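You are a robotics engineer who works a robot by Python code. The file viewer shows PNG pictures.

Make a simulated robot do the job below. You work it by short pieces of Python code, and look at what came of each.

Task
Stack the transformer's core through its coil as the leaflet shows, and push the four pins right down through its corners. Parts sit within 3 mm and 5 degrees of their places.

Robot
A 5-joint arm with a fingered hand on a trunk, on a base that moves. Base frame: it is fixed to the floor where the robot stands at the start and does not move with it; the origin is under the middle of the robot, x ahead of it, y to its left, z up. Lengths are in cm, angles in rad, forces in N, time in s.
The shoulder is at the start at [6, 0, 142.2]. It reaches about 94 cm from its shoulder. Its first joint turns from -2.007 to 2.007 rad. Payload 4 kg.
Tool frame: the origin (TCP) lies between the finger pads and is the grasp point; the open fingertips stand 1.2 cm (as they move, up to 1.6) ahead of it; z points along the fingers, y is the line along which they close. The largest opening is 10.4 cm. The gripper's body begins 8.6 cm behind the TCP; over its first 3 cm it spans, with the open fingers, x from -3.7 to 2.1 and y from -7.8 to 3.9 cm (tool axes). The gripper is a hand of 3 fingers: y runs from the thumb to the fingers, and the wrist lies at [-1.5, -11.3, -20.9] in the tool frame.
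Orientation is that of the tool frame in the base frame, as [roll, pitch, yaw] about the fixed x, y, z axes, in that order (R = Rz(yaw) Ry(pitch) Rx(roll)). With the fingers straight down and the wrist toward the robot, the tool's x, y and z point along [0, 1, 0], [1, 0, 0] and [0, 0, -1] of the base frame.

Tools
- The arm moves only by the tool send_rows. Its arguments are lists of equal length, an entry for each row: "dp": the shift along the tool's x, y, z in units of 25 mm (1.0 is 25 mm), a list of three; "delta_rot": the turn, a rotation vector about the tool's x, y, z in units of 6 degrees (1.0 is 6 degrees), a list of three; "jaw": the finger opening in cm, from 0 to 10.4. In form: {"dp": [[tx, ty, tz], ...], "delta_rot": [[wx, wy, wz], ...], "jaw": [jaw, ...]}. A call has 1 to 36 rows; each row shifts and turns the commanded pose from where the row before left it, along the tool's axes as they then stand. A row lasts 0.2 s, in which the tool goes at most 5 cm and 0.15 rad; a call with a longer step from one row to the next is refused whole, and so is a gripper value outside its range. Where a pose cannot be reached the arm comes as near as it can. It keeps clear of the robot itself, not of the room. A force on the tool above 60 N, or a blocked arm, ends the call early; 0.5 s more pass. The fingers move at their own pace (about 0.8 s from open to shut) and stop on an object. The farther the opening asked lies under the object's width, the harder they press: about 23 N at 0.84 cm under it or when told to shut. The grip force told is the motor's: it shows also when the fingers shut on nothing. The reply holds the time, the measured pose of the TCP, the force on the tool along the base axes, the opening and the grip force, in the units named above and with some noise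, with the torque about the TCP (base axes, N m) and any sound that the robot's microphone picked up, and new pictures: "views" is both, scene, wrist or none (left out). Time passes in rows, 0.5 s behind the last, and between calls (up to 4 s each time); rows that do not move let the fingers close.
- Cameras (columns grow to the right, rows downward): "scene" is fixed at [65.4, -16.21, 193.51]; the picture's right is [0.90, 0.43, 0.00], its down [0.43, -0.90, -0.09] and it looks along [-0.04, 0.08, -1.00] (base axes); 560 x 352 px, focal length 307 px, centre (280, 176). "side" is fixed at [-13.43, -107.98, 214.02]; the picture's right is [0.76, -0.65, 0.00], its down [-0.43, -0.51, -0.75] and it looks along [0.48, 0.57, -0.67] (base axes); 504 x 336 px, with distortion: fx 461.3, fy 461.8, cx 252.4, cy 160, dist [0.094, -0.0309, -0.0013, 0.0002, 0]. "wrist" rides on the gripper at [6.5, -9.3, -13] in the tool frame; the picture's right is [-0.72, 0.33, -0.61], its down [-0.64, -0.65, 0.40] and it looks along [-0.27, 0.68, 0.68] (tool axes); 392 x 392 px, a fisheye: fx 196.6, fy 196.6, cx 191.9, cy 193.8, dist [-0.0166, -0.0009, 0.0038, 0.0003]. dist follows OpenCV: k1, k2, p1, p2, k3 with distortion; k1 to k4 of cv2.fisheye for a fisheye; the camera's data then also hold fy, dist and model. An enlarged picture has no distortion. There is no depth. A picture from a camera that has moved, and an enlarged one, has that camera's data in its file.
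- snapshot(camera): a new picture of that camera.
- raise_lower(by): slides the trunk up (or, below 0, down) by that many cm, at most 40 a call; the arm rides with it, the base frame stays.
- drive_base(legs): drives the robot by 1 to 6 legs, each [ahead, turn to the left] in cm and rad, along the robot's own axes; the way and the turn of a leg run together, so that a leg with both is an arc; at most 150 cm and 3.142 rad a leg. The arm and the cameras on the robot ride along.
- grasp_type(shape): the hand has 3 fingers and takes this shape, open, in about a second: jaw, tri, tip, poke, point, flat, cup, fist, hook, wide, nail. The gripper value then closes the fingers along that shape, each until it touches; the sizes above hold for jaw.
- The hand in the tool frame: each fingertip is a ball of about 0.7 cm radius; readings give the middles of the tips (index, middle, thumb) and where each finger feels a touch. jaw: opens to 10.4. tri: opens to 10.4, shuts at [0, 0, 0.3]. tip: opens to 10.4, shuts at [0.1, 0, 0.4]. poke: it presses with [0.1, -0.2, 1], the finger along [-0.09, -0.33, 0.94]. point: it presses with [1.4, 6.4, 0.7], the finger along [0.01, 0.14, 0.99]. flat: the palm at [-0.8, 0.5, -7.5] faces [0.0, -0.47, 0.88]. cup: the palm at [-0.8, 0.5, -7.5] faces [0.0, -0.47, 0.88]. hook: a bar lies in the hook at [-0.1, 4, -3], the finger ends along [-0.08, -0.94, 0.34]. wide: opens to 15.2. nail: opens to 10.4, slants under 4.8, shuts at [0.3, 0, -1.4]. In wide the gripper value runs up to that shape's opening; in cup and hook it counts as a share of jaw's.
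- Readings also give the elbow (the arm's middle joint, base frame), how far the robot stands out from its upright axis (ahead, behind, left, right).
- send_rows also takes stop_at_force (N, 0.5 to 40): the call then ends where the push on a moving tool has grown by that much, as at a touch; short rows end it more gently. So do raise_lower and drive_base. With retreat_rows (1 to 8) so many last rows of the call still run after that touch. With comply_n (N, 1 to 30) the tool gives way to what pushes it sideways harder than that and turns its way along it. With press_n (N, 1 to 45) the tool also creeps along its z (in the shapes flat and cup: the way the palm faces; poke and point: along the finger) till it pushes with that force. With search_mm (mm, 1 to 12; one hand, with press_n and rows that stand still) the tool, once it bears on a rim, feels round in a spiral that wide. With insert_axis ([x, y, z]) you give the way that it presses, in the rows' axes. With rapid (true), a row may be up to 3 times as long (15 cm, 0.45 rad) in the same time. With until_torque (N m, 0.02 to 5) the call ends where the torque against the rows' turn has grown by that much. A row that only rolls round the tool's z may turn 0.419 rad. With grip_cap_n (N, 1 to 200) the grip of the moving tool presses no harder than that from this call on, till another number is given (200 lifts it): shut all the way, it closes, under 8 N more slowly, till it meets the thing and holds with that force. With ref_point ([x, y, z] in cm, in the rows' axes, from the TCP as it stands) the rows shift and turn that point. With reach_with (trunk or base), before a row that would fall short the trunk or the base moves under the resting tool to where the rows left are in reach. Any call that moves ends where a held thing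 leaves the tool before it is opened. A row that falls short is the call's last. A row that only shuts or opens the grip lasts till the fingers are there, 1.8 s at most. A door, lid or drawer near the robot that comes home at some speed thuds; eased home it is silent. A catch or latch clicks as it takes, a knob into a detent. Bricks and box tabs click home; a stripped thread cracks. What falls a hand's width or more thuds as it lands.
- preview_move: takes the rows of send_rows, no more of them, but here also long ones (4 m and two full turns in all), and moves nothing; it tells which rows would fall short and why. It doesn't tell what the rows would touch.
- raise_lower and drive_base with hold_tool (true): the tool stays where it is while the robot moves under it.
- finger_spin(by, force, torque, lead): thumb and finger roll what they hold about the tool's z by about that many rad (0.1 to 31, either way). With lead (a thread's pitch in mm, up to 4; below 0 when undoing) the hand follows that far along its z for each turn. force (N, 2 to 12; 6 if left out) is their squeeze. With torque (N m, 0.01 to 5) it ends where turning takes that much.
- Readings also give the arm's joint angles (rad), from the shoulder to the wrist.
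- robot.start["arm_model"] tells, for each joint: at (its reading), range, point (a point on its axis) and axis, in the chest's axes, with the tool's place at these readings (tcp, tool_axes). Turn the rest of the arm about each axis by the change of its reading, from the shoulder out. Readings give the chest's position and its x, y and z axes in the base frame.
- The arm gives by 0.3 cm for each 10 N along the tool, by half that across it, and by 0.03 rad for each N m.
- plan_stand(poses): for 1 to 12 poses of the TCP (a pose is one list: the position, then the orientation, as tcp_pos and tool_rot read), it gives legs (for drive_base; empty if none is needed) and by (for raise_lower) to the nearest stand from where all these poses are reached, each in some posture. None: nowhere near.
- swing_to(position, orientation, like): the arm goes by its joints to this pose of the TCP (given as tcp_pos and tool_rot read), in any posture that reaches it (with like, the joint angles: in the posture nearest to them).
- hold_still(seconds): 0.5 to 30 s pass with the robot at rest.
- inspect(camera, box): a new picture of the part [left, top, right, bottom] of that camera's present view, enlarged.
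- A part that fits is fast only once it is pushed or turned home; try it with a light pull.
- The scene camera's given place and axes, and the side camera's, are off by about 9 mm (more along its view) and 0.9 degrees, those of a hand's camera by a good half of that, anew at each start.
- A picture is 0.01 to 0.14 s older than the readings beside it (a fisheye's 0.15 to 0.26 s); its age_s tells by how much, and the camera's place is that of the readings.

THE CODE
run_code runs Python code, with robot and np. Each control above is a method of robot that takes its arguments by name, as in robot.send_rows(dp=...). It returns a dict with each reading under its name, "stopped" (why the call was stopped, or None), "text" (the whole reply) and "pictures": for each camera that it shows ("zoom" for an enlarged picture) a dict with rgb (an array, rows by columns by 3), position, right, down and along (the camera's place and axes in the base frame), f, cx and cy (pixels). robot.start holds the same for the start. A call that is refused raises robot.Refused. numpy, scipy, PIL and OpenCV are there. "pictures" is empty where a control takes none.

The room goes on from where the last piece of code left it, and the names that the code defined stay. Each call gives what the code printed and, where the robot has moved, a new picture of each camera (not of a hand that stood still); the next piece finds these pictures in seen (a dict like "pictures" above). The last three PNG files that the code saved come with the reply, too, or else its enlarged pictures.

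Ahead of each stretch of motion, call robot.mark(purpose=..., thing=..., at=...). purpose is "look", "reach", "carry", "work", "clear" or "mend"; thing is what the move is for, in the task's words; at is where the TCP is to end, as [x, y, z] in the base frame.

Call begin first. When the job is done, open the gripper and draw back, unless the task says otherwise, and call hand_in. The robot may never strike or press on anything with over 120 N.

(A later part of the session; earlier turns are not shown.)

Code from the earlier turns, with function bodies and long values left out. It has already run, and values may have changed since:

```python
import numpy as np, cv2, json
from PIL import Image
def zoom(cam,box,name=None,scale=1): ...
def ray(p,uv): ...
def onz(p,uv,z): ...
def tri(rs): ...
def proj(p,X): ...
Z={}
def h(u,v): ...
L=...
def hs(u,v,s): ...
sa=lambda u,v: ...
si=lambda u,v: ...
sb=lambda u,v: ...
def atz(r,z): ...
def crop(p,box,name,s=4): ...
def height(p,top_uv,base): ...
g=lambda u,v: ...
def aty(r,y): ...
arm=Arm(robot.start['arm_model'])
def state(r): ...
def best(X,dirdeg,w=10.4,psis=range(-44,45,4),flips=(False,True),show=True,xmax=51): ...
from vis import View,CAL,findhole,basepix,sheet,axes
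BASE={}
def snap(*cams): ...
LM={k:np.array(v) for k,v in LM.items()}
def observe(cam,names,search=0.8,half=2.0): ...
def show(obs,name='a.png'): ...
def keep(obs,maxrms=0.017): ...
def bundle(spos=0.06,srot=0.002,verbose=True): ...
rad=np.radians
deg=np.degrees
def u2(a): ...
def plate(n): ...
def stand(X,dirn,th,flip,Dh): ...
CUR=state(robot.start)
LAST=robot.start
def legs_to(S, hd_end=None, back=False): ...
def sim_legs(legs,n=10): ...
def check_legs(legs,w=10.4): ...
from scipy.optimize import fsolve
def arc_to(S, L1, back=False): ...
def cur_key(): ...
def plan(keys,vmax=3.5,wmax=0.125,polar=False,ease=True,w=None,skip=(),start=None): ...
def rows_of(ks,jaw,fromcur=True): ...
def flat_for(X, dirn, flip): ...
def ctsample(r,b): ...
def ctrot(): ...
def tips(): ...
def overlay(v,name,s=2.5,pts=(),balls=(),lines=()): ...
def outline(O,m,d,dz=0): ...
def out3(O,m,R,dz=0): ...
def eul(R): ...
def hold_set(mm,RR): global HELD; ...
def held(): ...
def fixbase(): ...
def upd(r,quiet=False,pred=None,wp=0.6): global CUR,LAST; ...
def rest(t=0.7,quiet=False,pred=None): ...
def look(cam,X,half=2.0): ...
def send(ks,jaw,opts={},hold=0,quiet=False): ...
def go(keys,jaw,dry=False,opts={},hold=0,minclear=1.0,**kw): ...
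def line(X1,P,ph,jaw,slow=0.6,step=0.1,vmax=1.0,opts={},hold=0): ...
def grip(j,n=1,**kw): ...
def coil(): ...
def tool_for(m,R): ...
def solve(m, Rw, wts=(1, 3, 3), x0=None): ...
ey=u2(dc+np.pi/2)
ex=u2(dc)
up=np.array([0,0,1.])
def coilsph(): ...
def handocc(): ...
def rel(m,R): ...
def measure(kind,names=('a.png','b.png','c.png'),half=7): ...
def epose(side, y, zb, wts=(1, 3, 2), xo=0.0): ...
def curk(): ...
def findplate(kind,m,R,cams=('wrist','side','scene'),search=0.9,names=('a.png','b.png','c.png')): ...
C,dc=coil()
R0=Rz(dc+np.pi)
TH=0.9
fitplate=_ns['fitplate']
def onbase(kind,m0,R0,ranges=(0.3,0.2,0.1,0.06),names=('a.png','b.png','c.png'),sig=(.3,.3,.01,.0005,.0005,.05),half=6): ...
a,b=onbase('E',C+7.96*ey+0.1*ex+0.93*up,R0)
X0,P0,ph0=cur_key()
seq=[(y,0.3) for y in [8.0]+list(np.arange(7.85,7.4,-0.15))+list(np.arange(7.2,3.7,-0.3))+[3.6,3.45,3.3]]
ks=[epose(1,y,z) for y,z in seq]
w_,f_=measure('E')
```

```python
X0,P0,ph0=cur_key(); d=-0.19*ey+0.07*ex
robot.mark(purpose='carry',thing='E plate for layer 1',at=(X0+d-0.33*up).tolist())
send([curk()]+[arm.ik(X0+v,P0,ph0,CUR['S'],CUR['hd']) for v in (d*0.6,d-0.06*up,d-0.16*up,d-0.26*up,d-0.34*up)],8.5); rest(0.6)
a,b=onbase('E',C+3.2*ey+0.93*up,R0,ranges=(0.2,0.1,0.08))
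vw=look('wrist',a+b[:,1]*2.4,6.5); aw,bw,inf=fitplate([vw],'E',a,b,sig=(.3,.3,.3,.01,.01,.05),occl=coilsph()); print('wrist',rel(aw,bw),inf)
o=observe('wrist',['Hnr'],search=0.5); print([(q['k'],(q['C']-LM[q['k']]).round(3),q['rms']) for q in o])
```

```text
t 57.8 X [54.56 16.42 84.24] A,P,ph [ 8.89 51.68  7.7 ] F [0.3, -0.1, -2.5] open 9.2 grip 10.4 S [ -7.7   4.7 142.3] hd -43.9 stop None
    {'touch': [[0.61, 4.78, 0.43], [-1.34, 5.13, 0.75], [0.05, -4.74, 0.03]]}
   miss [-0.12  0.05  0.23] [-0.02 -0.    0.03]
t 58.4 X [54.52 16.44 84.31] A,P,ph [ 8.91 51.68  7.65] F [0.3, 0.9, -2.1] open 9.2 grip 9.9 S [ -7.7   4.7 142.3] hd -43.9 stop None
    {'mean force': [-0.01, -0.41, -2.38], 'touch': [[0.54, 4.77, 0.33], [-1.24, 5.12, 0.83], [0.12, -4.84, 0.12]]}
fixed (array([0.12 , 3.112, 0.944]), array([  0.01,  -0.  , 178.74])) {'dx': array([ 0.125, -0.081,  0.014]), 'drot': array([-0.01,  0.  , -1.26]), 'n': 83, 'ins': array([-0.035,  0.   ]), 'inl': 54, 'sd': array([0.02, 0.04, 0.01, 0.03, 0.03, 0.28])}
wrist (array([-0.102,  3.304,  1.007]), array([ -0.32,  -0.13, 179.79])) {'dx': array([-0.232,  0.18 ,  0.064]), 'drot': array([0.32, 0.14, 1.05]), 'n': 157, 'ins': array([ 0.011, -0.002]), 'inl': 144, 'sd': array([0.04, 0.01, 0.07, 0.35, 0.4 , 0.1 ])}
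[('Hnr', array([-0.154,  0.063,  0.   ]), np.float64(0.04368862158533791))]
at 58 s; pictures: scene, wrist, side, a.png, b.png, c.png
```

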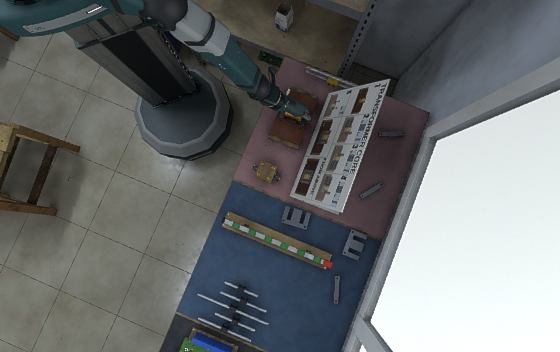

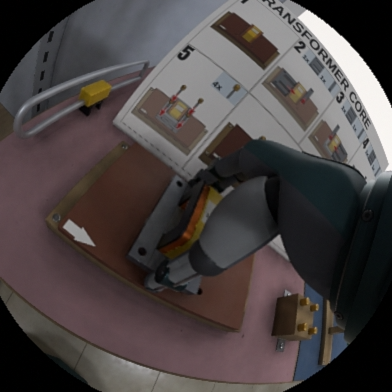

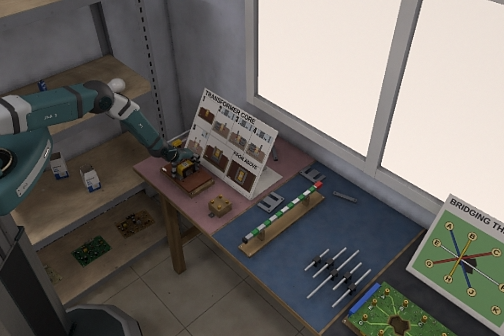

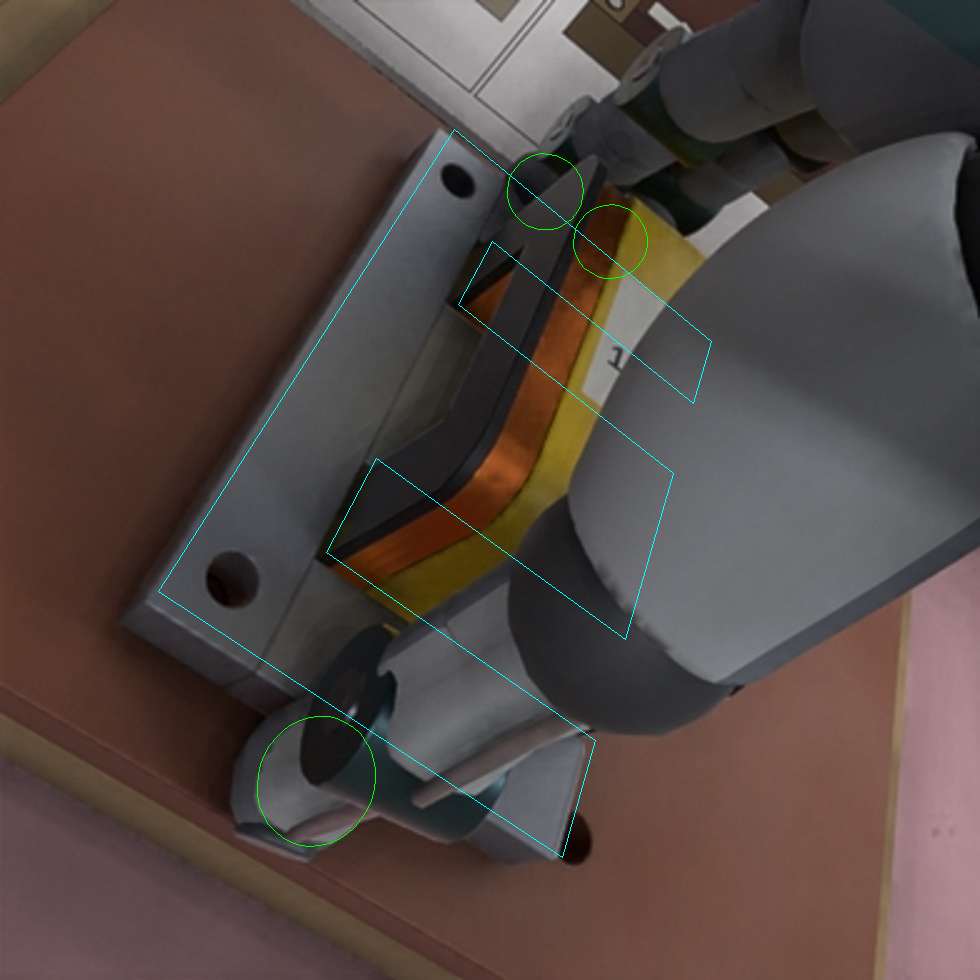

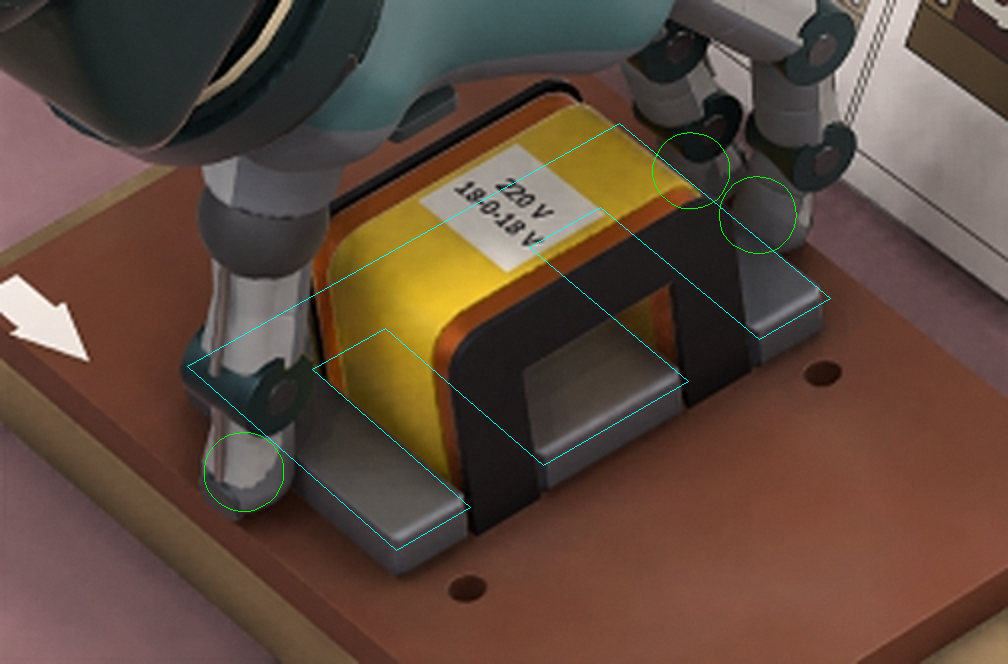

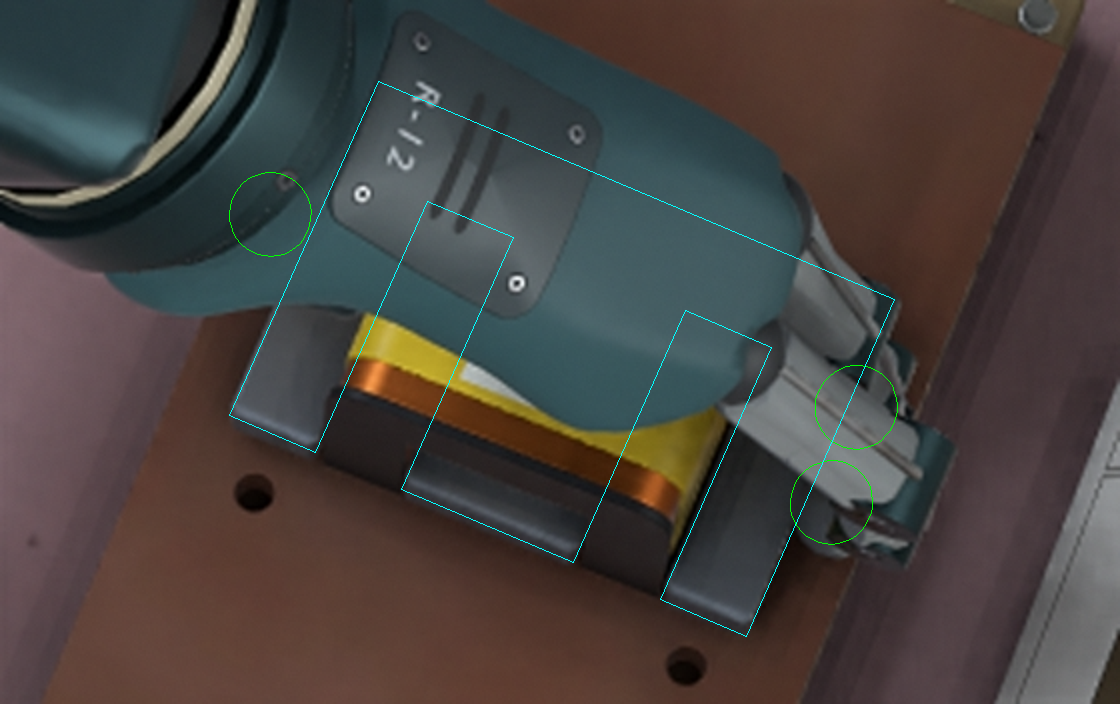

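```python
X0,P0,ph0=cur_key()
robot.mark(purpose='clear',thing='E plate for layer 1',at=[44.,9.,97.])
send([curk()]+[arm.ik(X0+v,P0,ph0,CUR['S'],CUR['hd']) for v in (-0.05*up,-0.05*up,-0.05*up,0.1*up)],[9.4,9.8,10.2,10.4],quiet=True)
go([(X0+[-0.3,0,3],P0,ph0),(X0+[-4,-2,9],P0,ph0*0.5),(np.array([44,9,97.]),P0,0.)],10.4,vmax=2.5,skip=('plate','coil')); rest()
snap('scene','side')
def holes(m,R,cams=('scene','side','wrist'),search=0.4,name='a.png'):
    it=[];res=[]
    for sx in (-4,4):
        X=m+R[:,0]*sx; row={}
        for c in cams:
            v=look(c,X,2.0); f=findhole(v,X,search=search) if v else None
            if f:
                it.append(dict(v=v,k=str(sx),**f))
                if f['rms']<0.015 and f['con']>0.2: row[c]=f['C']
        print(sx,{c:rel(p,np.eye(3))[0][:2] for c,p in row.items()}); res.append(row)
    if name and it: show(it,name)
    return res
holes(C+3.2*ey+TH*up,Rz(dc))
o=observe('wrist',['Hnr','Hfr'],search=0.5); print([(q['k'],(q['C']-LM[q['k']]).round(3),q['rms']) for q in o])
Image.fromarray(look('scene',C+up,6).rgb).resize((1120,704),Image.BICUBIC).save('b.png'); Image.fromarray(look('wrist',C+up,7).rgb).resize((980,980),Image.BICUBIC).save('c.png')
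```

```text
{'n': 9, 'ok': True, 'clear': (4.9, 'leaflet'), 'zmin': np.float64(84.4), 'Dmax': np.float64(63.5), 'q': array([-0.82,  1.16,  0.  ,  1.88,  0.  , -0.56,  0.  ])}
t 62.0 X [43.99  9.04 97.02] A,P,ph [ 3.14 51.65  0.01] F [0.5, 0.8, -0.2] open 10.38 grip 0.1 S [ -7.8   4.7 142.3] hd -43.9 stop None
   miss [-0.06  0.2   0.12] [ 0.01 -0.03  0.03]
t 62.7 X [43.98  9.08 97.07] A,P,ph [ 3.18 51.54  0.02] F [-0.3, -0.2, 0.2] open 10.38 grip 0.0 S [ -7.8   4.7 142.3] hd -43.9 stop None
    {'mean force': [0.13, 0.03, 0.15]}
-4 {'scene': array([-3.966,  3.258]), 'side': array([-3.904,  3.334]), 'wrist': array([-4.06 ,  3.302])}
4 {'scene': array([4.039, 3.211]), 'wrist': array([3.953, 3.237])}
[('Hnr', array([-0.176,  0.047,  0.   ]), np.float64(0.0061889873681802545)), ('Hfr', array([-0.207,  0.041,  0.   ]), np.float64(0.007411482257236763))]
at 63 s; pictures: scene, wrist, side, a.png, b.png, c.png
```

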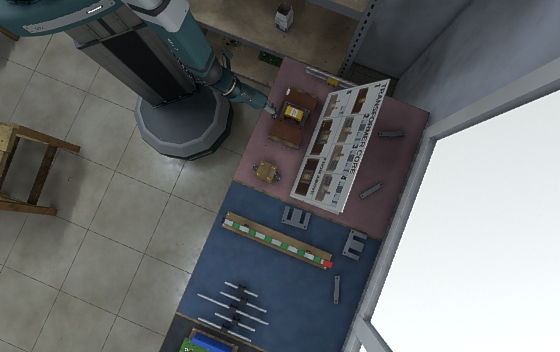

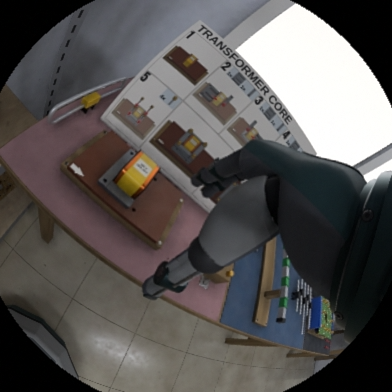

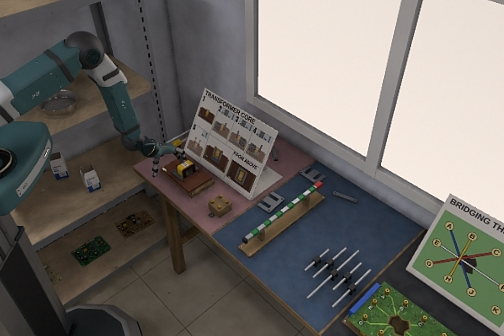

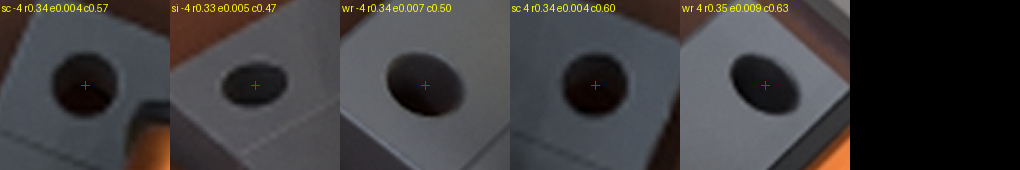

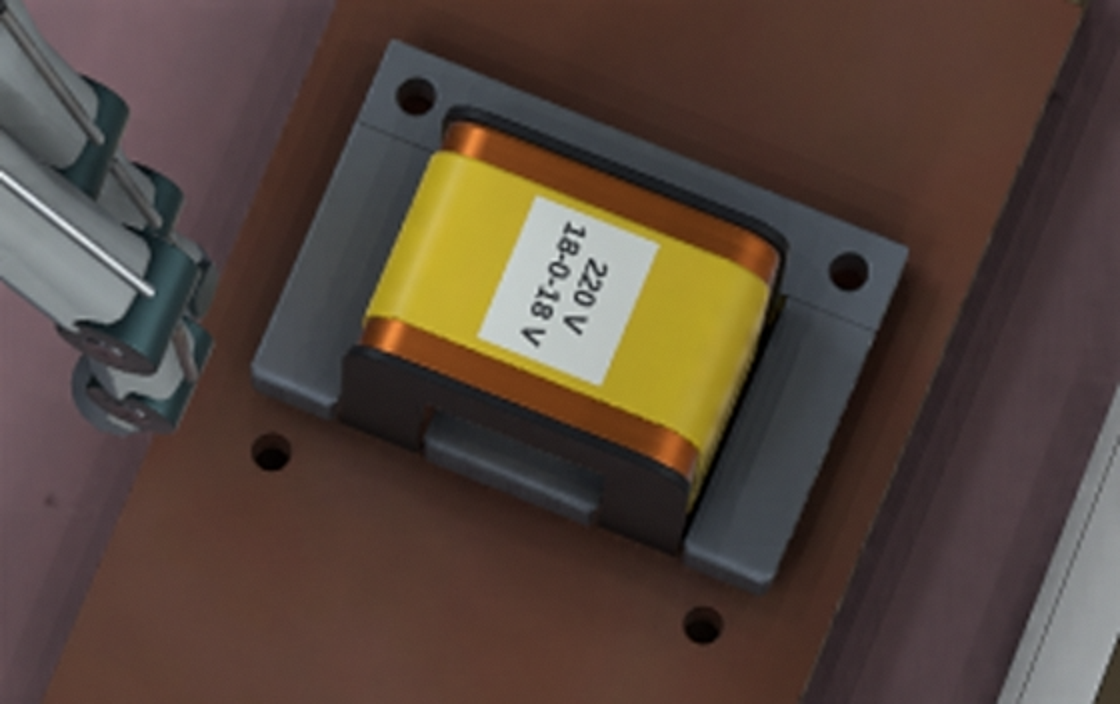

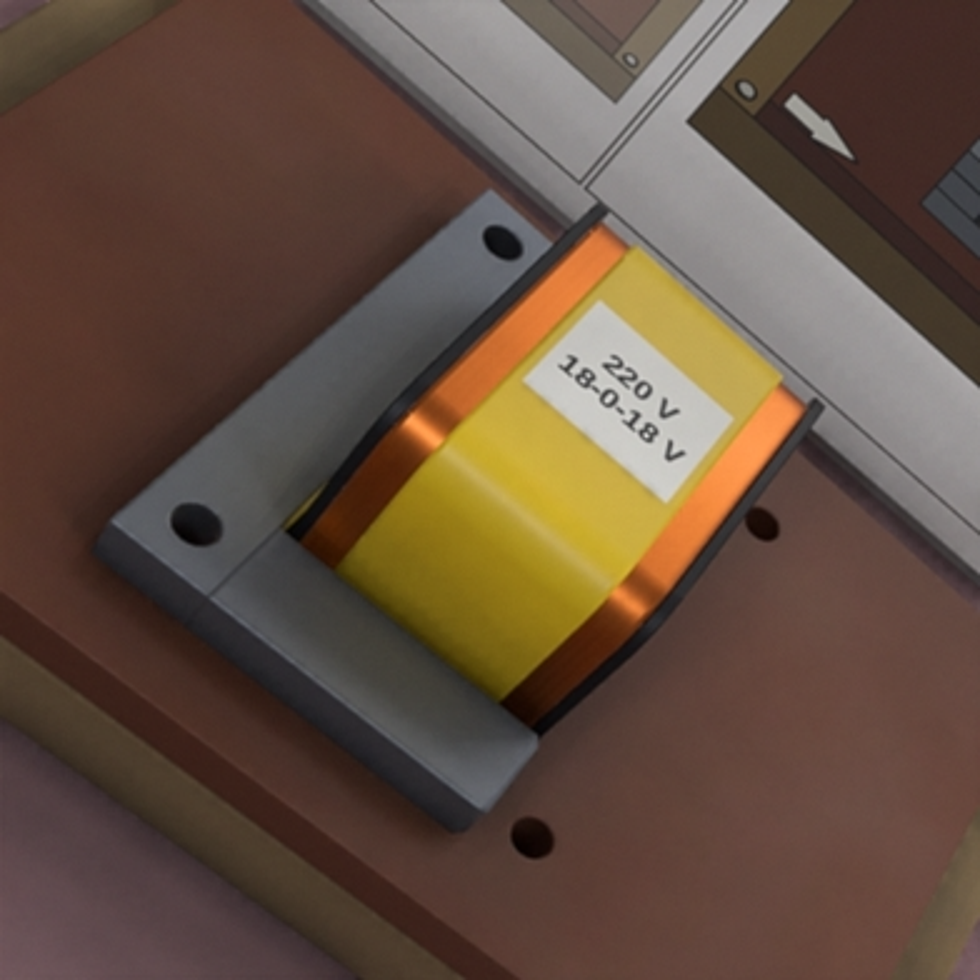

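```python
keep(o); bundle(spos=0.09,srot=0.0017,verbose=False); C,dc=coil(); ex,ey=u2(dc),u2(dc+np.pi/2); H4=np.array([LM[k] for k in ('Hnr','Hfr','Hnl','Hfl')]); print(C,deg(dc))
def oldview(cam,z): return View(cam,BASE[cam],z)
V={k:oldview('scene' if k.startswith('sc') else 'side',z) for k,z in Z.items() if k[:2] in('sc','si')}
def T2(a,ua,b,ub,sa=2,sb=2): return tri([V[a].ray(hs(*ua,sa)),V[b].ray(hs(*ub,sb))])
print('TL',T2('sc5',(1035,256),'si_all',(513,215),2,2.5))
print('TR',T2('sc2',(1075,516),'si_back',(535,17),2,2.3))
print('BR',T2('sc2',(641,380),'si1',(927,440)))
print('BL',V['sc5'].onz(h(505,380),80.4),'foot',T2('sc2',(1046,535),'si_back',(584,510),2,2.3))
for a,b in [((557,355),(341,396)),((483,557),(482,479)),((595,516),(487,315)),((710,561),(564,270))]: print('frame',T2('sc_win',a,'si_win',b))
print('table',V['sc_win'].onz(h(603,122),80.05),V['sc3'].onz(h(1003,280),80.05),V['sc3'].onz(h(845,700),80.05),V['sc2'].onz(h(163,245),80.05),V['sc5'].onz(h(128,60),80.05),V['sc_all'].onz(hs(404,719,2.3),80.05))
print('rail',T2('sc3',(668,420),'si2',(622,213)),T2('sc3',(28,155),'si2',(157,562)))
print('board',[V['sc3'].onz(h(*u),81.3).round(1) for u in ((58,100),(696,365),(660,457),(20,190))])
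print('pink edge',[V['sc3'].onz(h(*u),80.1).round(1) for u in ((1000,270),(350,0))],'blue',[V['sc3'].onz(h(*u),80.1).round(1) for u in ((998,283),(308,0))])
for k in ('pin_nl','pin_fl','pin_nr','pin_fr'): print(k,tri([V[c].ray(h(a,b)) for c,a,b in L[k][:2]]))
v=look('wrist',np.array([45.5,-15,80.1]),4); Image.fromarray(v.rgb).resize((980,980),Image.BICUBIC).save('a.png')
v=look('side',np.array([95,-13,80.1]),3); Image.fromarray(v.rgb).resize((1008,664),Image.BICUBIC).save('b.png')
v=look('side',np.array([47,-15,80.1]),3); Image.fromarray(v.rgb).resize((1008,664),Image.BICUBIC).save('c.png')
```

```text
[54.665 15.273 82.993] 3.2083498205064855
TL (array([ 77.781,  31.087, 106.268]), [0.09882721548452303, 0.0988272154845278])
TR (array([ 81.164, -10.687, 106.453]), [0.020211021722874024, 0.020211021722857117])
BR (array([ 66.135, -11.945,  80.46 ]), [0.11114499783326227, 0.11114499783326])
BL [62.642 29.86  80.4  ] foot (array([ 85.262, -10.31 ,  80.112]), [0.010606566556326363, 0.010606566556332896])
frame (array([98.056, 28.603, 91.926]), [0.022366233148815126, 0.022366233148845498])
frame (array([98.387, 23.803, 91.914]), [0.060089920554549286, 0.06008992055458116])
frame (array([98.597, 23.804, 96.503]), [0.027818498201685818, 0.027818498201699755])
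frame (array([101.05 ,  23.889,  96.646]), [0.03558275772625325, 0.035582757726229576])
table [100.658  39.638  80.05 ] [103.596 -12.053  80.05 ] [105.027 -38.189  80.05 ] [ 44.021 -15.664  80.05 ] [41.118 36.205 80.05 ] [ 47.138 -67.308  80.05 ]
rail (array([ 87.493, -27.407,  87.579]), [0.11183448797472206, 0.11183448797470236]) (array([ 48.915, -29.671,  87.643]), [0.03659094214663219, 0.03659094214662701])
board [array([ 48.1, -26.8,  81.3]), array([ 88.9, -24.4,  81.3]), array([ 89.2, -30.1,  81.3]), array([ 48.4, -32.5,  81.3])]
pink edge [array([103.2, -11.6,  80.1]), array([ 61.2, -13.8,  80.1])] blue [array([103.4, -12.3,  80.1]), array([ 58.9, -14.9,  80.1])]
pin_nl (array([52.394, -5.882, 84.964]), [0.02738165606133488, 0.027381656061337283])
pin_fl (array([56.374, -5.644, 84.955]), [0.04807424114281241, 0.04807424114280505])
pin_nr (array([52.595, -9.849, 84.985]), [0.03398884124705243, 0.03398884124706046])
pin_fr (array([56.62 , -9.649, 84.964]), [0.031078270002130516, 0.031078270002134173])
at 63 s; pictures: a.png, b.png, c.png
```

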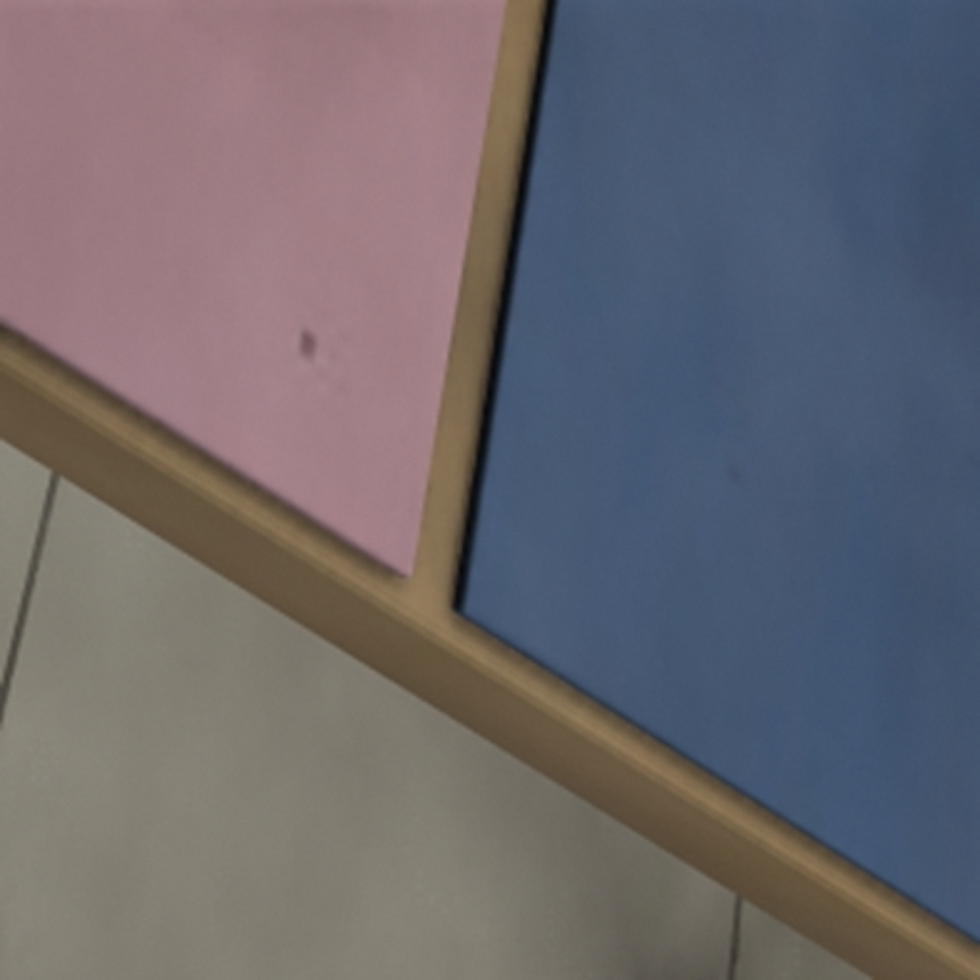

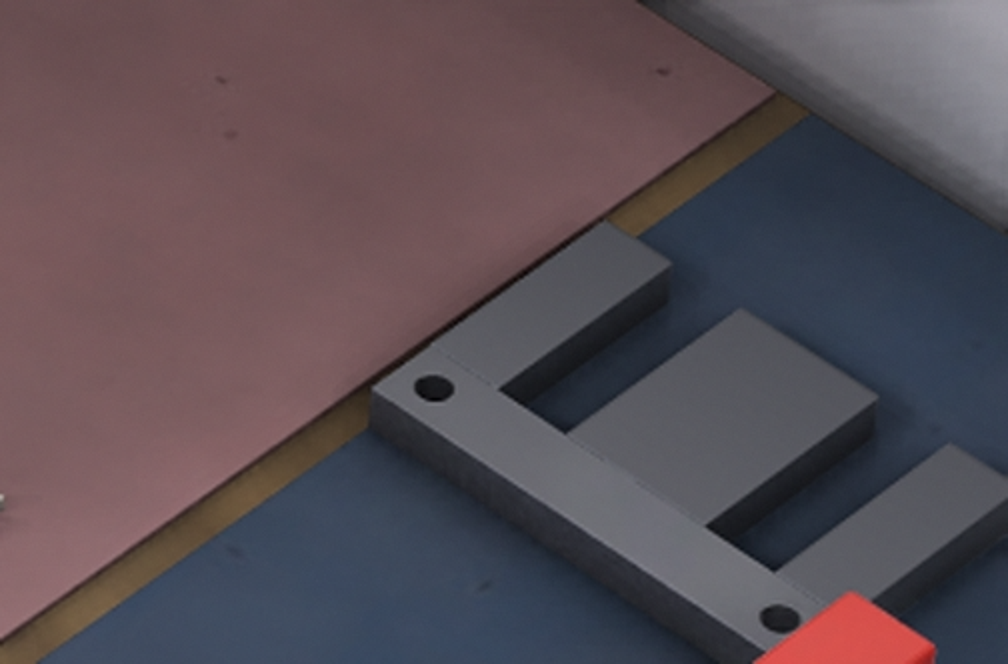

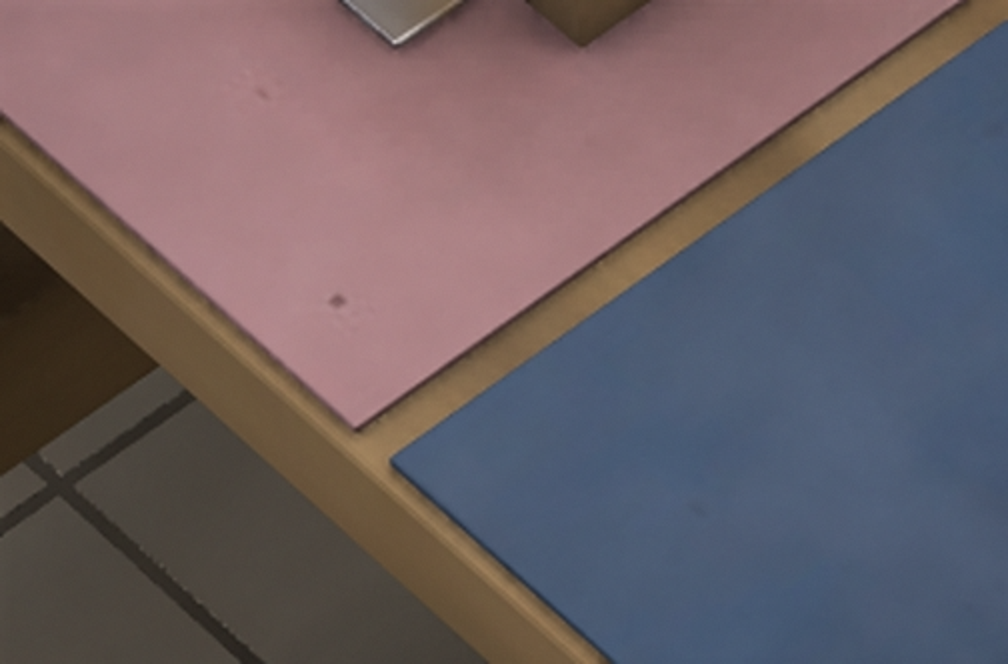

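```python
E=clear.__globals__['ENV']; T3=Rz(rad(3.3))
_a=np.array([66.1,-11.95,80.4]);_b=np.array([62.64,29.86,80.4]);_c=np.array([81.16,-10.69,106.45])
_u=(_b-_a)/np.linalg.norm(_b-_a);_v=_c-_a;_v-=_u*(_v@_u);_h=np.linalg.norm(_v);_v/=_h
E['leaflet']=((_b+_c)/2,np.stack([_u,_v,np.cross(_u,_v)],1),(21.0,_h/2,0.3))
E['strut']=((77,9.5,86),Rz(rad(4.7)),(7,14,6))
E['wall']=(np.array([101.05,23.9,120])+T3@[20,0,0],T3,(20,200,120)); E['frame']=(np.array([98.1,28.6,150])+T3@[7.5,-98,0],T3,(7.5,98,58.1))
E['rail']=((68.2,-28.55,83.9),T3,(20.8,1.0,3.8)); E['coil']=(C+[0,0,2.3],T3,(3.1,2.3,2.3)); E['plate']=(C-[0,0,1.45],T3,(6,10,1.45)); E['pins']=((54.5,-7.75,82.5),T3,(3.1,3.1,2.5)); E['dipole']=((64,34,82.5),T3,(13,2,3.5))
def check_legs(legs,w=10.4):
    worst=(99,''); sh=99; tb=99; lg=99
    for B,h in sim_legs(legs):
        S=B+6*u2(h); X,R=arm.fk(CUR['q'],S,h); k=dict(X=X,R=R,q=CUR['q'],A=h-CUR['q'][0],S=S,W=X+R@arm.w)
        worst=min(worst,clear(k,w)); sh=min(sh,43.6+0.05*B[0]-B[1]-30); lg=min(lg,np.hypot(B[0]-49.5,B[1]-29.5)-30)
        for sx in (-3,-16):
          for sy in (-9,9):
            c=B+Rz(h)@np.array([sx,sy,0]); tb=min(tb,43.1-0.058*c[1]-c[0])
    return dict(arm=worst,shelf=round(float(sh),1),col=round(float(tb),1),leg=round(float(lg),1),S=S.round(2),hd=round(float(deg(h)),1),tcp=X.round(1))
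for n in ('I1','E3','E1','I2','I3'): m,d=plate(n); print(n,m,deg(d))
# I1 cross grasp and drop spot from one stand
mI,dI=plate('I1'); drop=C-6.6*ey
for xs in (40,43,46,48):
    for ys in (-30,-34,-38,-42,-46):
        CURS=CUR['S']; CUR['S']=np.array([xs,ys,142.2]); hd0=CUR['hd']; CUR['hd']=0.
        G=mI+[0,0,0.2]; P,ph,th=flat_for(G,dI+np.pi/2,False); k1=arm.ik(G,P,ph,CUR['S'],0.); k2=arm.ik(drop+[0,0,1.2],P,ph,CUR['S'],0.)
        print(xs,ys,'th',deg(th).round(1),'yaw err',deg(wrap(2*(dI+k2['A']-k1['A']-dc))/2).round(1),clear(k1,3),clear(k2,3,('plate',)),k1['ok'],k2['ok'],round(k1['D']),round(k2['D']))
        CUR['S']=CURS; CUR['hd']=hd0
```

```text
I1 [ 95.542 -34.911  81.013] -69.03363616273803
E3 [ 92.518 -17.857  81.012] -86.66546361132481
E1 [ 71.848 -20.398  81.003] 8.912037439690847
I2 [90.573 25.626 81.011] 27.698021819104113
I3 [92.387  2.947 81.007] 56.13723428685553
40 -30 th -21.0 yaw err 1.8 (1.1, 'rail') (-1.1, 'coil') True True 59 48
40 -34 th -17.4 yaw err -0.6 (1.8, 'rail') (-1.1, 'coil') True True 59 50
40 -38 th -14.0 yaw err -3.3 (2.4, 'rail') (-1.1, 'coil') True True 59 53
40 -42 th -10.9 yaw err -6.1 (2.8, 'frame') (-1.0, 'coil') True True 60 56
40 -46 th -7.9 yaw err -8.9 (2.7, 'frame') (-1.0, 'coil') True True 60 59
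43 -30 th -21.2 yaw err 6.0 (1.1, 'rail') (-1.0, 'coil') True True 57 47
43 -34 th -17.4 yaw err 3.1 (1.8, 'rail') (-1.0, 'coil') True True 57 49
43 -38 th -13.9 yaw err -0.1 (2.4, 'rail') (-1.0, 'coil') True True 57 52
43 -42 th -10.6 yaw err -3.3 (2.8, 'frame') (-1.0, 'coil') True True 58 55
43 -46 th -7.5 yaw err -6.5 (2.7, 'frame') (-1.0, 'coil') True True 58 58
46 -30 th -21.4 yaw err 10.5 (1.0, 'rail') (-0.8, 'coil') True True 55 46
46 -34 th -17.4 yaw err 6.9 (1.8, 'rail') (-0.9, 'coil') True True 55 49
46 -38 th -13.7 yaw err 3.2 (2.5, 'rail') (-1.0, 'coil') True True 55 52
46 -42 th -10.3 yaw err -0.5 (2.8, 'frame') (-1.0, 'coil') True True 56 55
46 -46 th -7.0 yaw err -4.2 (2.6, 'frame') (-1.0, 'coil') True True 56 58
48 -30 th -21.6 yaw err 13.5 (1.0, 'rail') (-0.8, 'coil') True True 54 46
48 -34 th -17.5 yaw err 9.5 (1.8, 'rail') (-0.9, 'coil') True True 54 49
48 -38 th -13.6 yaw err 5.5 (2.5, 'rail') (-1.0, 'coil') True True 54 51
48 -42 th -10.0 yaw err 1.4 (2.8, 'frame') (-1.0, 'coil') True True 54 54
48 -46 th -6.7 yaw err -2.6 (2.6, 'frame') (-1.0, 'coil') True True 55 57
at 63 s; pictures: none, as the robot has not moved
```

```python
def rake(F,ydir,P,S,w=10.4):
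    # pose with the midpoint of index and middle tips at F, tool x level as near as can be, fingers' side toward azimuth ydir
    tip=np.array([-0.24,w/2+0.66,0.33]); X=np.array(F,float); ph=0.
    for i in range(8):
        k=arm.ik(X,P,ph,S,0.); x=k['R'][:,0]; e=wrap(np.arctan2(x[1],x[0])-np.pi/2-ydir); ph+=e; X=F-k['R']@tip
    return arm.ik(X,P,ph,S,0.)
for S in [(46,-5),(46,-12),(47,-19),(47,-26)]:
    for zs in (142.2,136,130):
        out=[]
        for F,yd in [((90,27,80.9),118),((93,12,80.9),105),((94,-5,80.9),100)]:
            c=[(clear(k),P,round(k['D'])) for P in (75,80,85,90,95,100) for k in [rake(np.array(F),rad(yd),rad(P),np.array([*S,zs]))] if k['ok']]
            out.append(max(c) if c else None)
        print(S,zs,out)
print()
for y in (-4,-7,-10,-16,-19):
    for x in (91,93,95):
        row=[]
        for d in (0,15,30,45):
            r=best((x,y,81.2),d,psis=range(-24,1,6),flips=(False,),xmax=48)
            row.append((d,r[0][0][0],r[0][0][1][:2],r[0][1],r[0][3]) if r else None)
        print(x,y,row)
```

```text
(46, -5) 142.2 [((3.4, 'leaflet'), 85, 63), ((2.0, 'leaflet'), 80, 58), ((1.8, 'frame'), 85, 58)]
(46, -5) 136 [((3.4, 'leaflet'), 85, 60), ((2.0, 'leaflet'), 80, 54), ((1.8, 'frame'), 85, 55)]
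(46, -5) 130 [((3.4, 'leaflet'), 85, 57), ((2.0, 'leaflet'), 80, 51), ((1.8, 'frame'), 85, 52)]
(46, -12) 142.2 [((3.3, 'frame'), 85, 67), ((2.2, 'leaflet'), 80, 60), ((1.8, 'frame'), 85, 58)]
(46, -12) 136 [((3.3, 'frame'), 85, 64), ((2.2, 'leaflet'), 80, 57), ((1.8, 'frame'), 85, 55)]
(46, -12) 130 [((3.3, 'frame'), 85, 61), ((2.2, 'leaflet'), 80, 54), ((1.8, 'frame'), 85, 52)]
(47, -19) 142.2 [((2.7, 'leaflet'), 80, 68), ((2.4, 'leaflet'), 80, 62), ((1.8, 'frame'), 85, 59)]
(47, -19) 136 [((3.2, 'frame'), 85, 67), ((2.4, 'leaflet'), 80, 59), ((1.8, 'frame'), 85, 55)]
(47, -19) 130 [((3.2, 'frame'), 85, 65), ((2.4, 'leaflet'), 80, 56), ((1.8, 'frame'), 85, 53)]
(47, -26) 142.2 [None, ((2.6, 'leaflet'), 80, 65), ((2.1, 'leaflet'), 80, 59)]
(47, -26) 136 [((2.0, 'leaflet'), 75, 68), ((2.6, 'leaflet'), 80, 62), ((2.1, 'leaflet'), 80, 55)]
(47, -26) 130 [((2.9, 'leaflet'), 80, 68), ((2.6, 'leaflet'), 80, 60), ((2.1, 'leaflet'), 80, 53)]

91 -4 [(0, -3.1, 'le', -24, 24), (15, -0.5, 'le', -24, 39), (30, 0.0, 'le', -24, 54), (45, -0.8, 'le', -6, 51)]
93 -4 [(0, -2.7, 'le', -24, 24), (15, 1.2, 'le', -24, 39), (30, 1.2, 'le', -18, 48), (45, 1.0, 'le', -6, 51)]
95 -4 [(0, -1.9, 'le', -24, 24), (15, -0.4, 'le', -18, 33), (30, -0.0, 'wa', -12, 42), (45, 0.8, 'st', 0, 45)]
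91 -7 [(0, -0.5, 'le', -24, 24), (15, -0.7, 'le', -24, 39), (30, 0.3, 'le', -24, 54), (45, -0.5, 'le', -6, 51)]
93 -7 [(0, 0.3, 'le', -24, 24), (15, 1.0, 'le', -24, 39), (30, 1.0, 'le', -18, 48), (45, 1.0, 'le', -6, 51)]
95 -7 [(0, -0.0, 'le', -24, 24), (15, -0.1, 'wa', -12, 27), (30, 0.3, 'wa', -6, 36), (45, 1.2, 'wa', 0, 45)]
91 -10 [(0, -0.5, 'le', -18, 18), (15, -0.4, 'le', -24, 39), (30, 2.3, 'le', -24, 54), (45, 1.3, 'le', -6, 51)]
93 -10 [(0, 1.2, 'le', -18, 18), (15, 1.0, 'le', -24, 39), (30, 2.1, 'wa', -18, 48), (45, 2.8, 'le', -6, 51)]
95 -10 [(0, 0.2, 'wa', -24, 24), (15, 0.1, 'wa', -6, 21), (30, 0.6, 'wa', 0, 30), (45, 1.4, 'wa', 0, 45)]
91 -16 [(0, 2.0, 'le', -24, 24), (15, 2.9, 'ra', -18, 33), (30, 3.3, 'le', -6, 36), (45, 4.2, 'ra', 0, 45)]
93 -16 [(0, 2.5, 'wa', -24, 24), (15, 2.4, 'wa', -12, 27), (30, 2.9, 'wa', 0, 30), (45, 3.7, 'wa', 0, 45)]
95 -16 [(0, 0.5, 'wa', -24, 24), (15, 0.5, 'wa', 0, 15), (30, 0.9, 'wa', 0, 30), (45, 1.7, 'wa', 0, 45)]
91 -19 [(0, 1.8, 'le', -12, 12), (15, 2.6, 'ra', -6, 21), (30, 2.7, 'ra', 0, 30), (45, 2.0, 'ra', 0, 45)]
93 -19 [(0, 2.5, 'ra', -12, 12), (15, 2.7, 'wa', 0, 15), (30, 2.7, 'ra', 0, 30), (45, 1.9, 'ra', 0, 45)]
95 -19 [(0, 0.7, 'wa', -24, 24), (15, 0.7, 'wa', 0, 15), (30, 1.1, 'wa', 0, 30), (45, 1.9, 'wa', 0, 45)]
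at 63 s; pictures: none, as the robot has not moved
```

```python
B=CUR['S']-6*u2(CUR['hd']); Rh=Rz(CUR['hd'])
def colbox(z): return np.array([B*[1,1,0]+Rh@np.array([x,y,z]) for x,y in ((-3,9),(-3,-9),(-16,-9),(-16,9),(-3,9))])
v=look('scene',B*[1,1,0]+[0,0,60],40); overlay(v,'a.png',2,lines=[colbox(28),colbox(80)])
v=look('side',B*[1,1,0]+Rh@[-8,0,70],30); overlay(v,'b.png',2,lines=[colbox(28),colbox(80)])
def legs3(S,hd,L1,L3):
    # arc, straight, arc to a shoulder place and heading
    def mk(x): return [[float(L1),float(x[0])],[float(x[1]),0.],[float(L3),float(wrap(hd-CUR['hd']-x[0]))]]
    def f(x):
        B,h=sim_legs(mk(x),40)[-1]; return (B+6*u2(h)-np.array(S))[:2]
    g=legs_to(S,back=L3<0); x=fsolve(f,[g[0][1],g[1][0]-L1-L3]); return mk(x)
ks,info=plan([(CUR['S']*[1,1,0]+40*u2(rad(-27))+[0,0,97],rad(52),rad(-10))],polar=True); print(info)
q0=CUR['q']; CUR['q']=ks[-1]['q']
for hd in (-10,-20): 
    lg=legs3(np.array([44.5,-40,0]),rad(hd),5,18); print(lg,check_legs(lg,4))
CUR['q']=q0
```

```text
{'n': 10, 'ok': True, 'clear': (10.3, 'coil'), 'zmin': np.float64(97.0), 'Dmax': np.float64(47.0), 'q': array([-0.27,  1.13,  0.  ,  2.22,  0.  , -0.88, -0.17])}
[[5.0, -0.07601828376901051], [47.705659594184134, 0.0], [18.0, 0.6672948262159935]] {'arm': (10.6, 'rail'), 'shelf': 4.5, 'col': 7.6, 'leg': 29.5, 'S': array([ 44.5 , -40.  , 142.26]), 'hd': -10.0, 'tcp': array([ 84.2, -35.2,  97. ])}
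[[5.0, -0.036060742692424014], [46.64998552517218, 0.0], [18.0, 0.4528043599399738]] {'arm': (9.6, 'rail'), 'shelf': 4.5, 'col': 5.6, 'leg': 28.6, 'S': array([ 44.5 , -40.  , 142.26]), 'hd': -20.0, 'tcp': array([ 84.4, -42.2,  97. ])}
at 63 s; pictures: a.png, b.png
```

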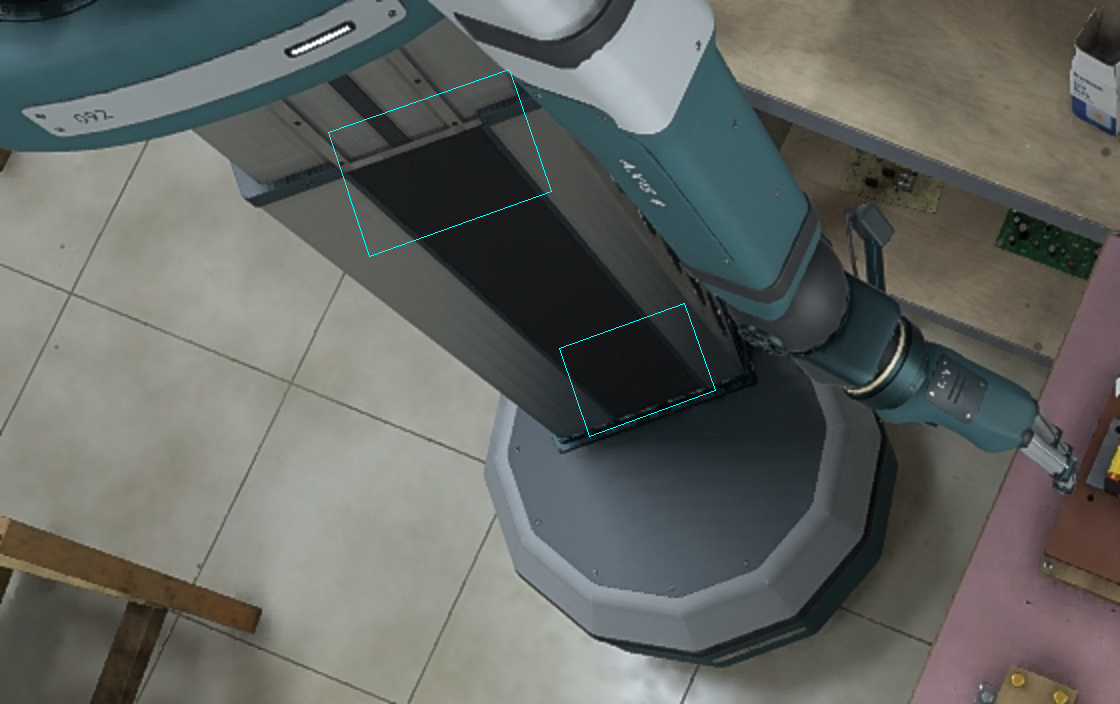

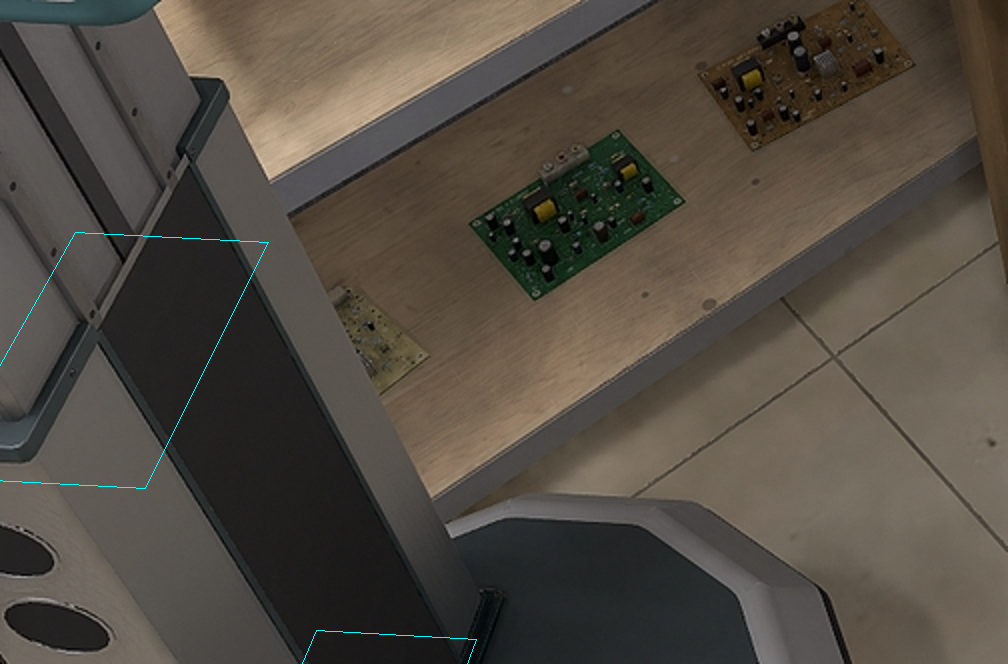

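```python
vc=look('scene',B*[1,1,0]+[0,0,60],40); vs=look('side',B*[1,1,0]+Rh@[-8,0,70],30)
for a,b in (((253,205),(27,460)),((540,107),(229,92)),((345,172),(97,330)),((487,121),(190,160))):
    X,e=tri([vc.ray(h(*a)),vs.ray(h(*b))]); print(Rh.T@(X-B*[1,1,0]),e)
def check_legs(legs,w=10.4):
    worst=(99,''); sh=99; tb=99; lg=99
    for B,h in sim_legs(legs):
        S=B+6*u2(h); X,R=arm.fk(CUR['q'],S,h); k=dict(X=X,R=R,q=CUR['q'],A=h-CUR['q'][0],S=S,W=X+R@arm.w)
        worst=min(worst,clear(k,w)); sh=min(sh,43.6+0.05*B[0]-B[1]-30); lg=min(lg,np.hypot(B[0]-49.5,B[1]-29.5)-30)
        for sx in (-3.3,-16):
          for sy in (-14,14):
            c=B+Rz(h)@np.array([sx,sy,0]); tb=min(tb,43.1-0.058*c[1]-c[0])
    return dict(arm=worst,shelf=round(float(sh),1),col=round(float(tb),1),leg=round(float(lg),1),S=S.round(2),hd=round(float(deg(h)),1),tcp=X.round(1))
q0=CUR['q']; CUR['q']=ks[-1]['q']
for hd,L3 in ((-10,22),(-5,25),(0,25)): 
    lg=legs3(np.array([44.5,-40,0]),rad(hd),5,L3); print(lg,check_legs(lg,4))
CUR['q']=q0
```

```text
[ -4.377 -13.213  89.787] [0.010199963348508532, 0.010199963348510874]
[-3.694 12.849 90.442] [0.0790602829672296, 0.07906028296723105]
[-4.209 -4.786 90.077] [0.0031806142692133244, 0.0031806142692249765]
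[-4.472  8.004 89.725] [0.05324167001090253, 0.05324167001090735]
[[5.0, -0.09855260331701521], [43.95397088310368, 0.0], [22.0, 0.6898291457639978]] {'arm': (10.9, 'rail'), 'shelf': 4.5, 'col': 6.8, 'leg': 30.1, 'S': array([ 44.5 , -40.  , 142.26]), 'hd': -10.0, 'tcp': array([ 84.2, -35.2,  97. ])}
[[5.0, -0.13992634443530932], [41.95260048767498, 0.0], [25.0, 0.8184693494820086]] {'arm': (9.5, 'rail'), 'shelf': 4.5, 'col': 8.1, 'leg': 30.9, 'S': array([ 44.51, -40.  , 142.26]), 'hd': -5.0, 'tcp': array([ 83.6, -31.8,  97. ])}
[[5.0, -0.16161089781196697], [42.86263265622872, 0.0], [25.0, 0.9274203654583824]] {'arm': (9.2, 'rail'), 'shelf': 4.5, 'col': 9.4, 'leg': 31.3, 'S': array([ 44.51, -40.  , 142.26]), 'hd': -0.0, 'tcp': array([ 82.8, -28.4,  97. ])}
at 63 s; pictures: 360_zoom.png, 361_zoom.png
```

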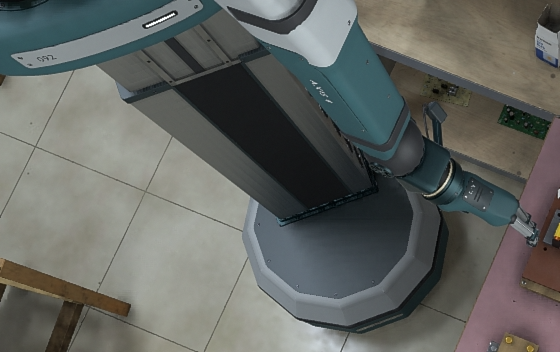

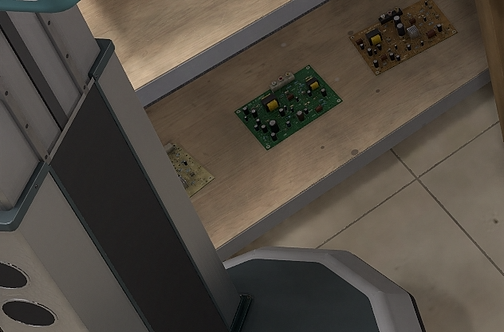

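```python
Xc=CUR['S']*[1,1,0]+40*u2(rad(-27))+[0,0,97]
robot.mark(purpose='reach',thing='I plate for layer 1',at=Xc.tolist())
go([(Xc,rad(52),rad(-15))],(10.4,4.0),polar=True)
lg=legs3(np.array([44.5,-40,0]),rad(-10),5,22); ck=check_legs(lg,4); print(lg,ck)
robot.mark(purpose='reach',thing='I plate for layer 1',at=[float(x) for x in ck['tcp']])
upd(robot.drive_base(legs=lg)); rest(quiet=True); print(LAST['fingertips'])
mI,dI=plate('I1'); G=mI+[0,0,0.2]; P,ph,th=flat_for(G,dI+np.pi/2,False); k1=arm.ik(G,P,ph,CUR['S'],CUR['hd']); k2=arm.ik(drop+[0,0,1.2],P,ph,CUR['S'],CUR['hd'])
print('th',deg(th).round(1),'yaw err',deg(wrap(2*(dI+k2['A']-k1['A']-dc))/2).round(1),clear(k1,4))
o=observe('wrist',['E1a','E1b','E3a','E3b','I1a','I1b','I3a','I3b'],search=0.7,half=2.5)
for a in o: print(a['k'],(a['C']-LM[a['k']]).round(2),a['rms'].round(3))
show(o)
```

```text
{'n': 10, 'ok': True, 'clear': (10.3, 'coil'), 'zmin': np.float64(97.0), 'Dmax': np.float64(47.0), 'q': array([-0.28,  1.13,  0.  ,  2.22,  0.  , -0.87, -0.26])}
t 65.1 X [ 27.89 -13.5   97.  ] A,P,ph [-27.77  51.96 -15.02] F [-0.9, -0.8, -0.6] open 4.33 grip 4.9 S [ -7.8   4.7 142.3] hd -43.9 stop None
   miss [ 0.09 -0.01  0.  ] [-0.03 -0.03  0.03]
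[[5.0, -0.09851109261101482], [43.9466586702749, 0.0], [22.0, 0.6897183259126902]] {'arm': (10.8, 'rail'), 'shelf': 4.6, 'col': 6.8, 'leg': 30.1, 'S': array([ 44.5 , -40.  , 142.26]), 'hd': -10.0, 'tcp': array([ 84.3, -35.1,  97.2])}
t 70.2 X [ 84.69 -36.6   96.93] A,P,ph [  5.31  51.84 -15.2 ] F [0.7, 0.4, 0.5] open 4.1 grip 0.1 S [ 44.8 -40.8 142.1] hd -10.8 stop None
[[0.6, 2.7, 0.36], [-1.03, 2.72, 0.38], [-0.05, -2.85, 0.32]]
th -11.4 yaw err -0.4 (2.9, 'frame')
E1b [-0.06  0.14  0.  ] 0.004
E3a [-0.01  0.14  0.  ] 0.005
E3b [-0.02  0.13  0.  ] 0.006
I1a [-0.02  0.1   0.  ] 0.005
I1b [-0.02  0.1   0.  ] 0.006
I3a [-0.01  0.2   0.  ] 0.007
I3b [0.01 0.22 0.  ] 0.01
at 71 s; pictures: scene, wrist, side, a.png
```

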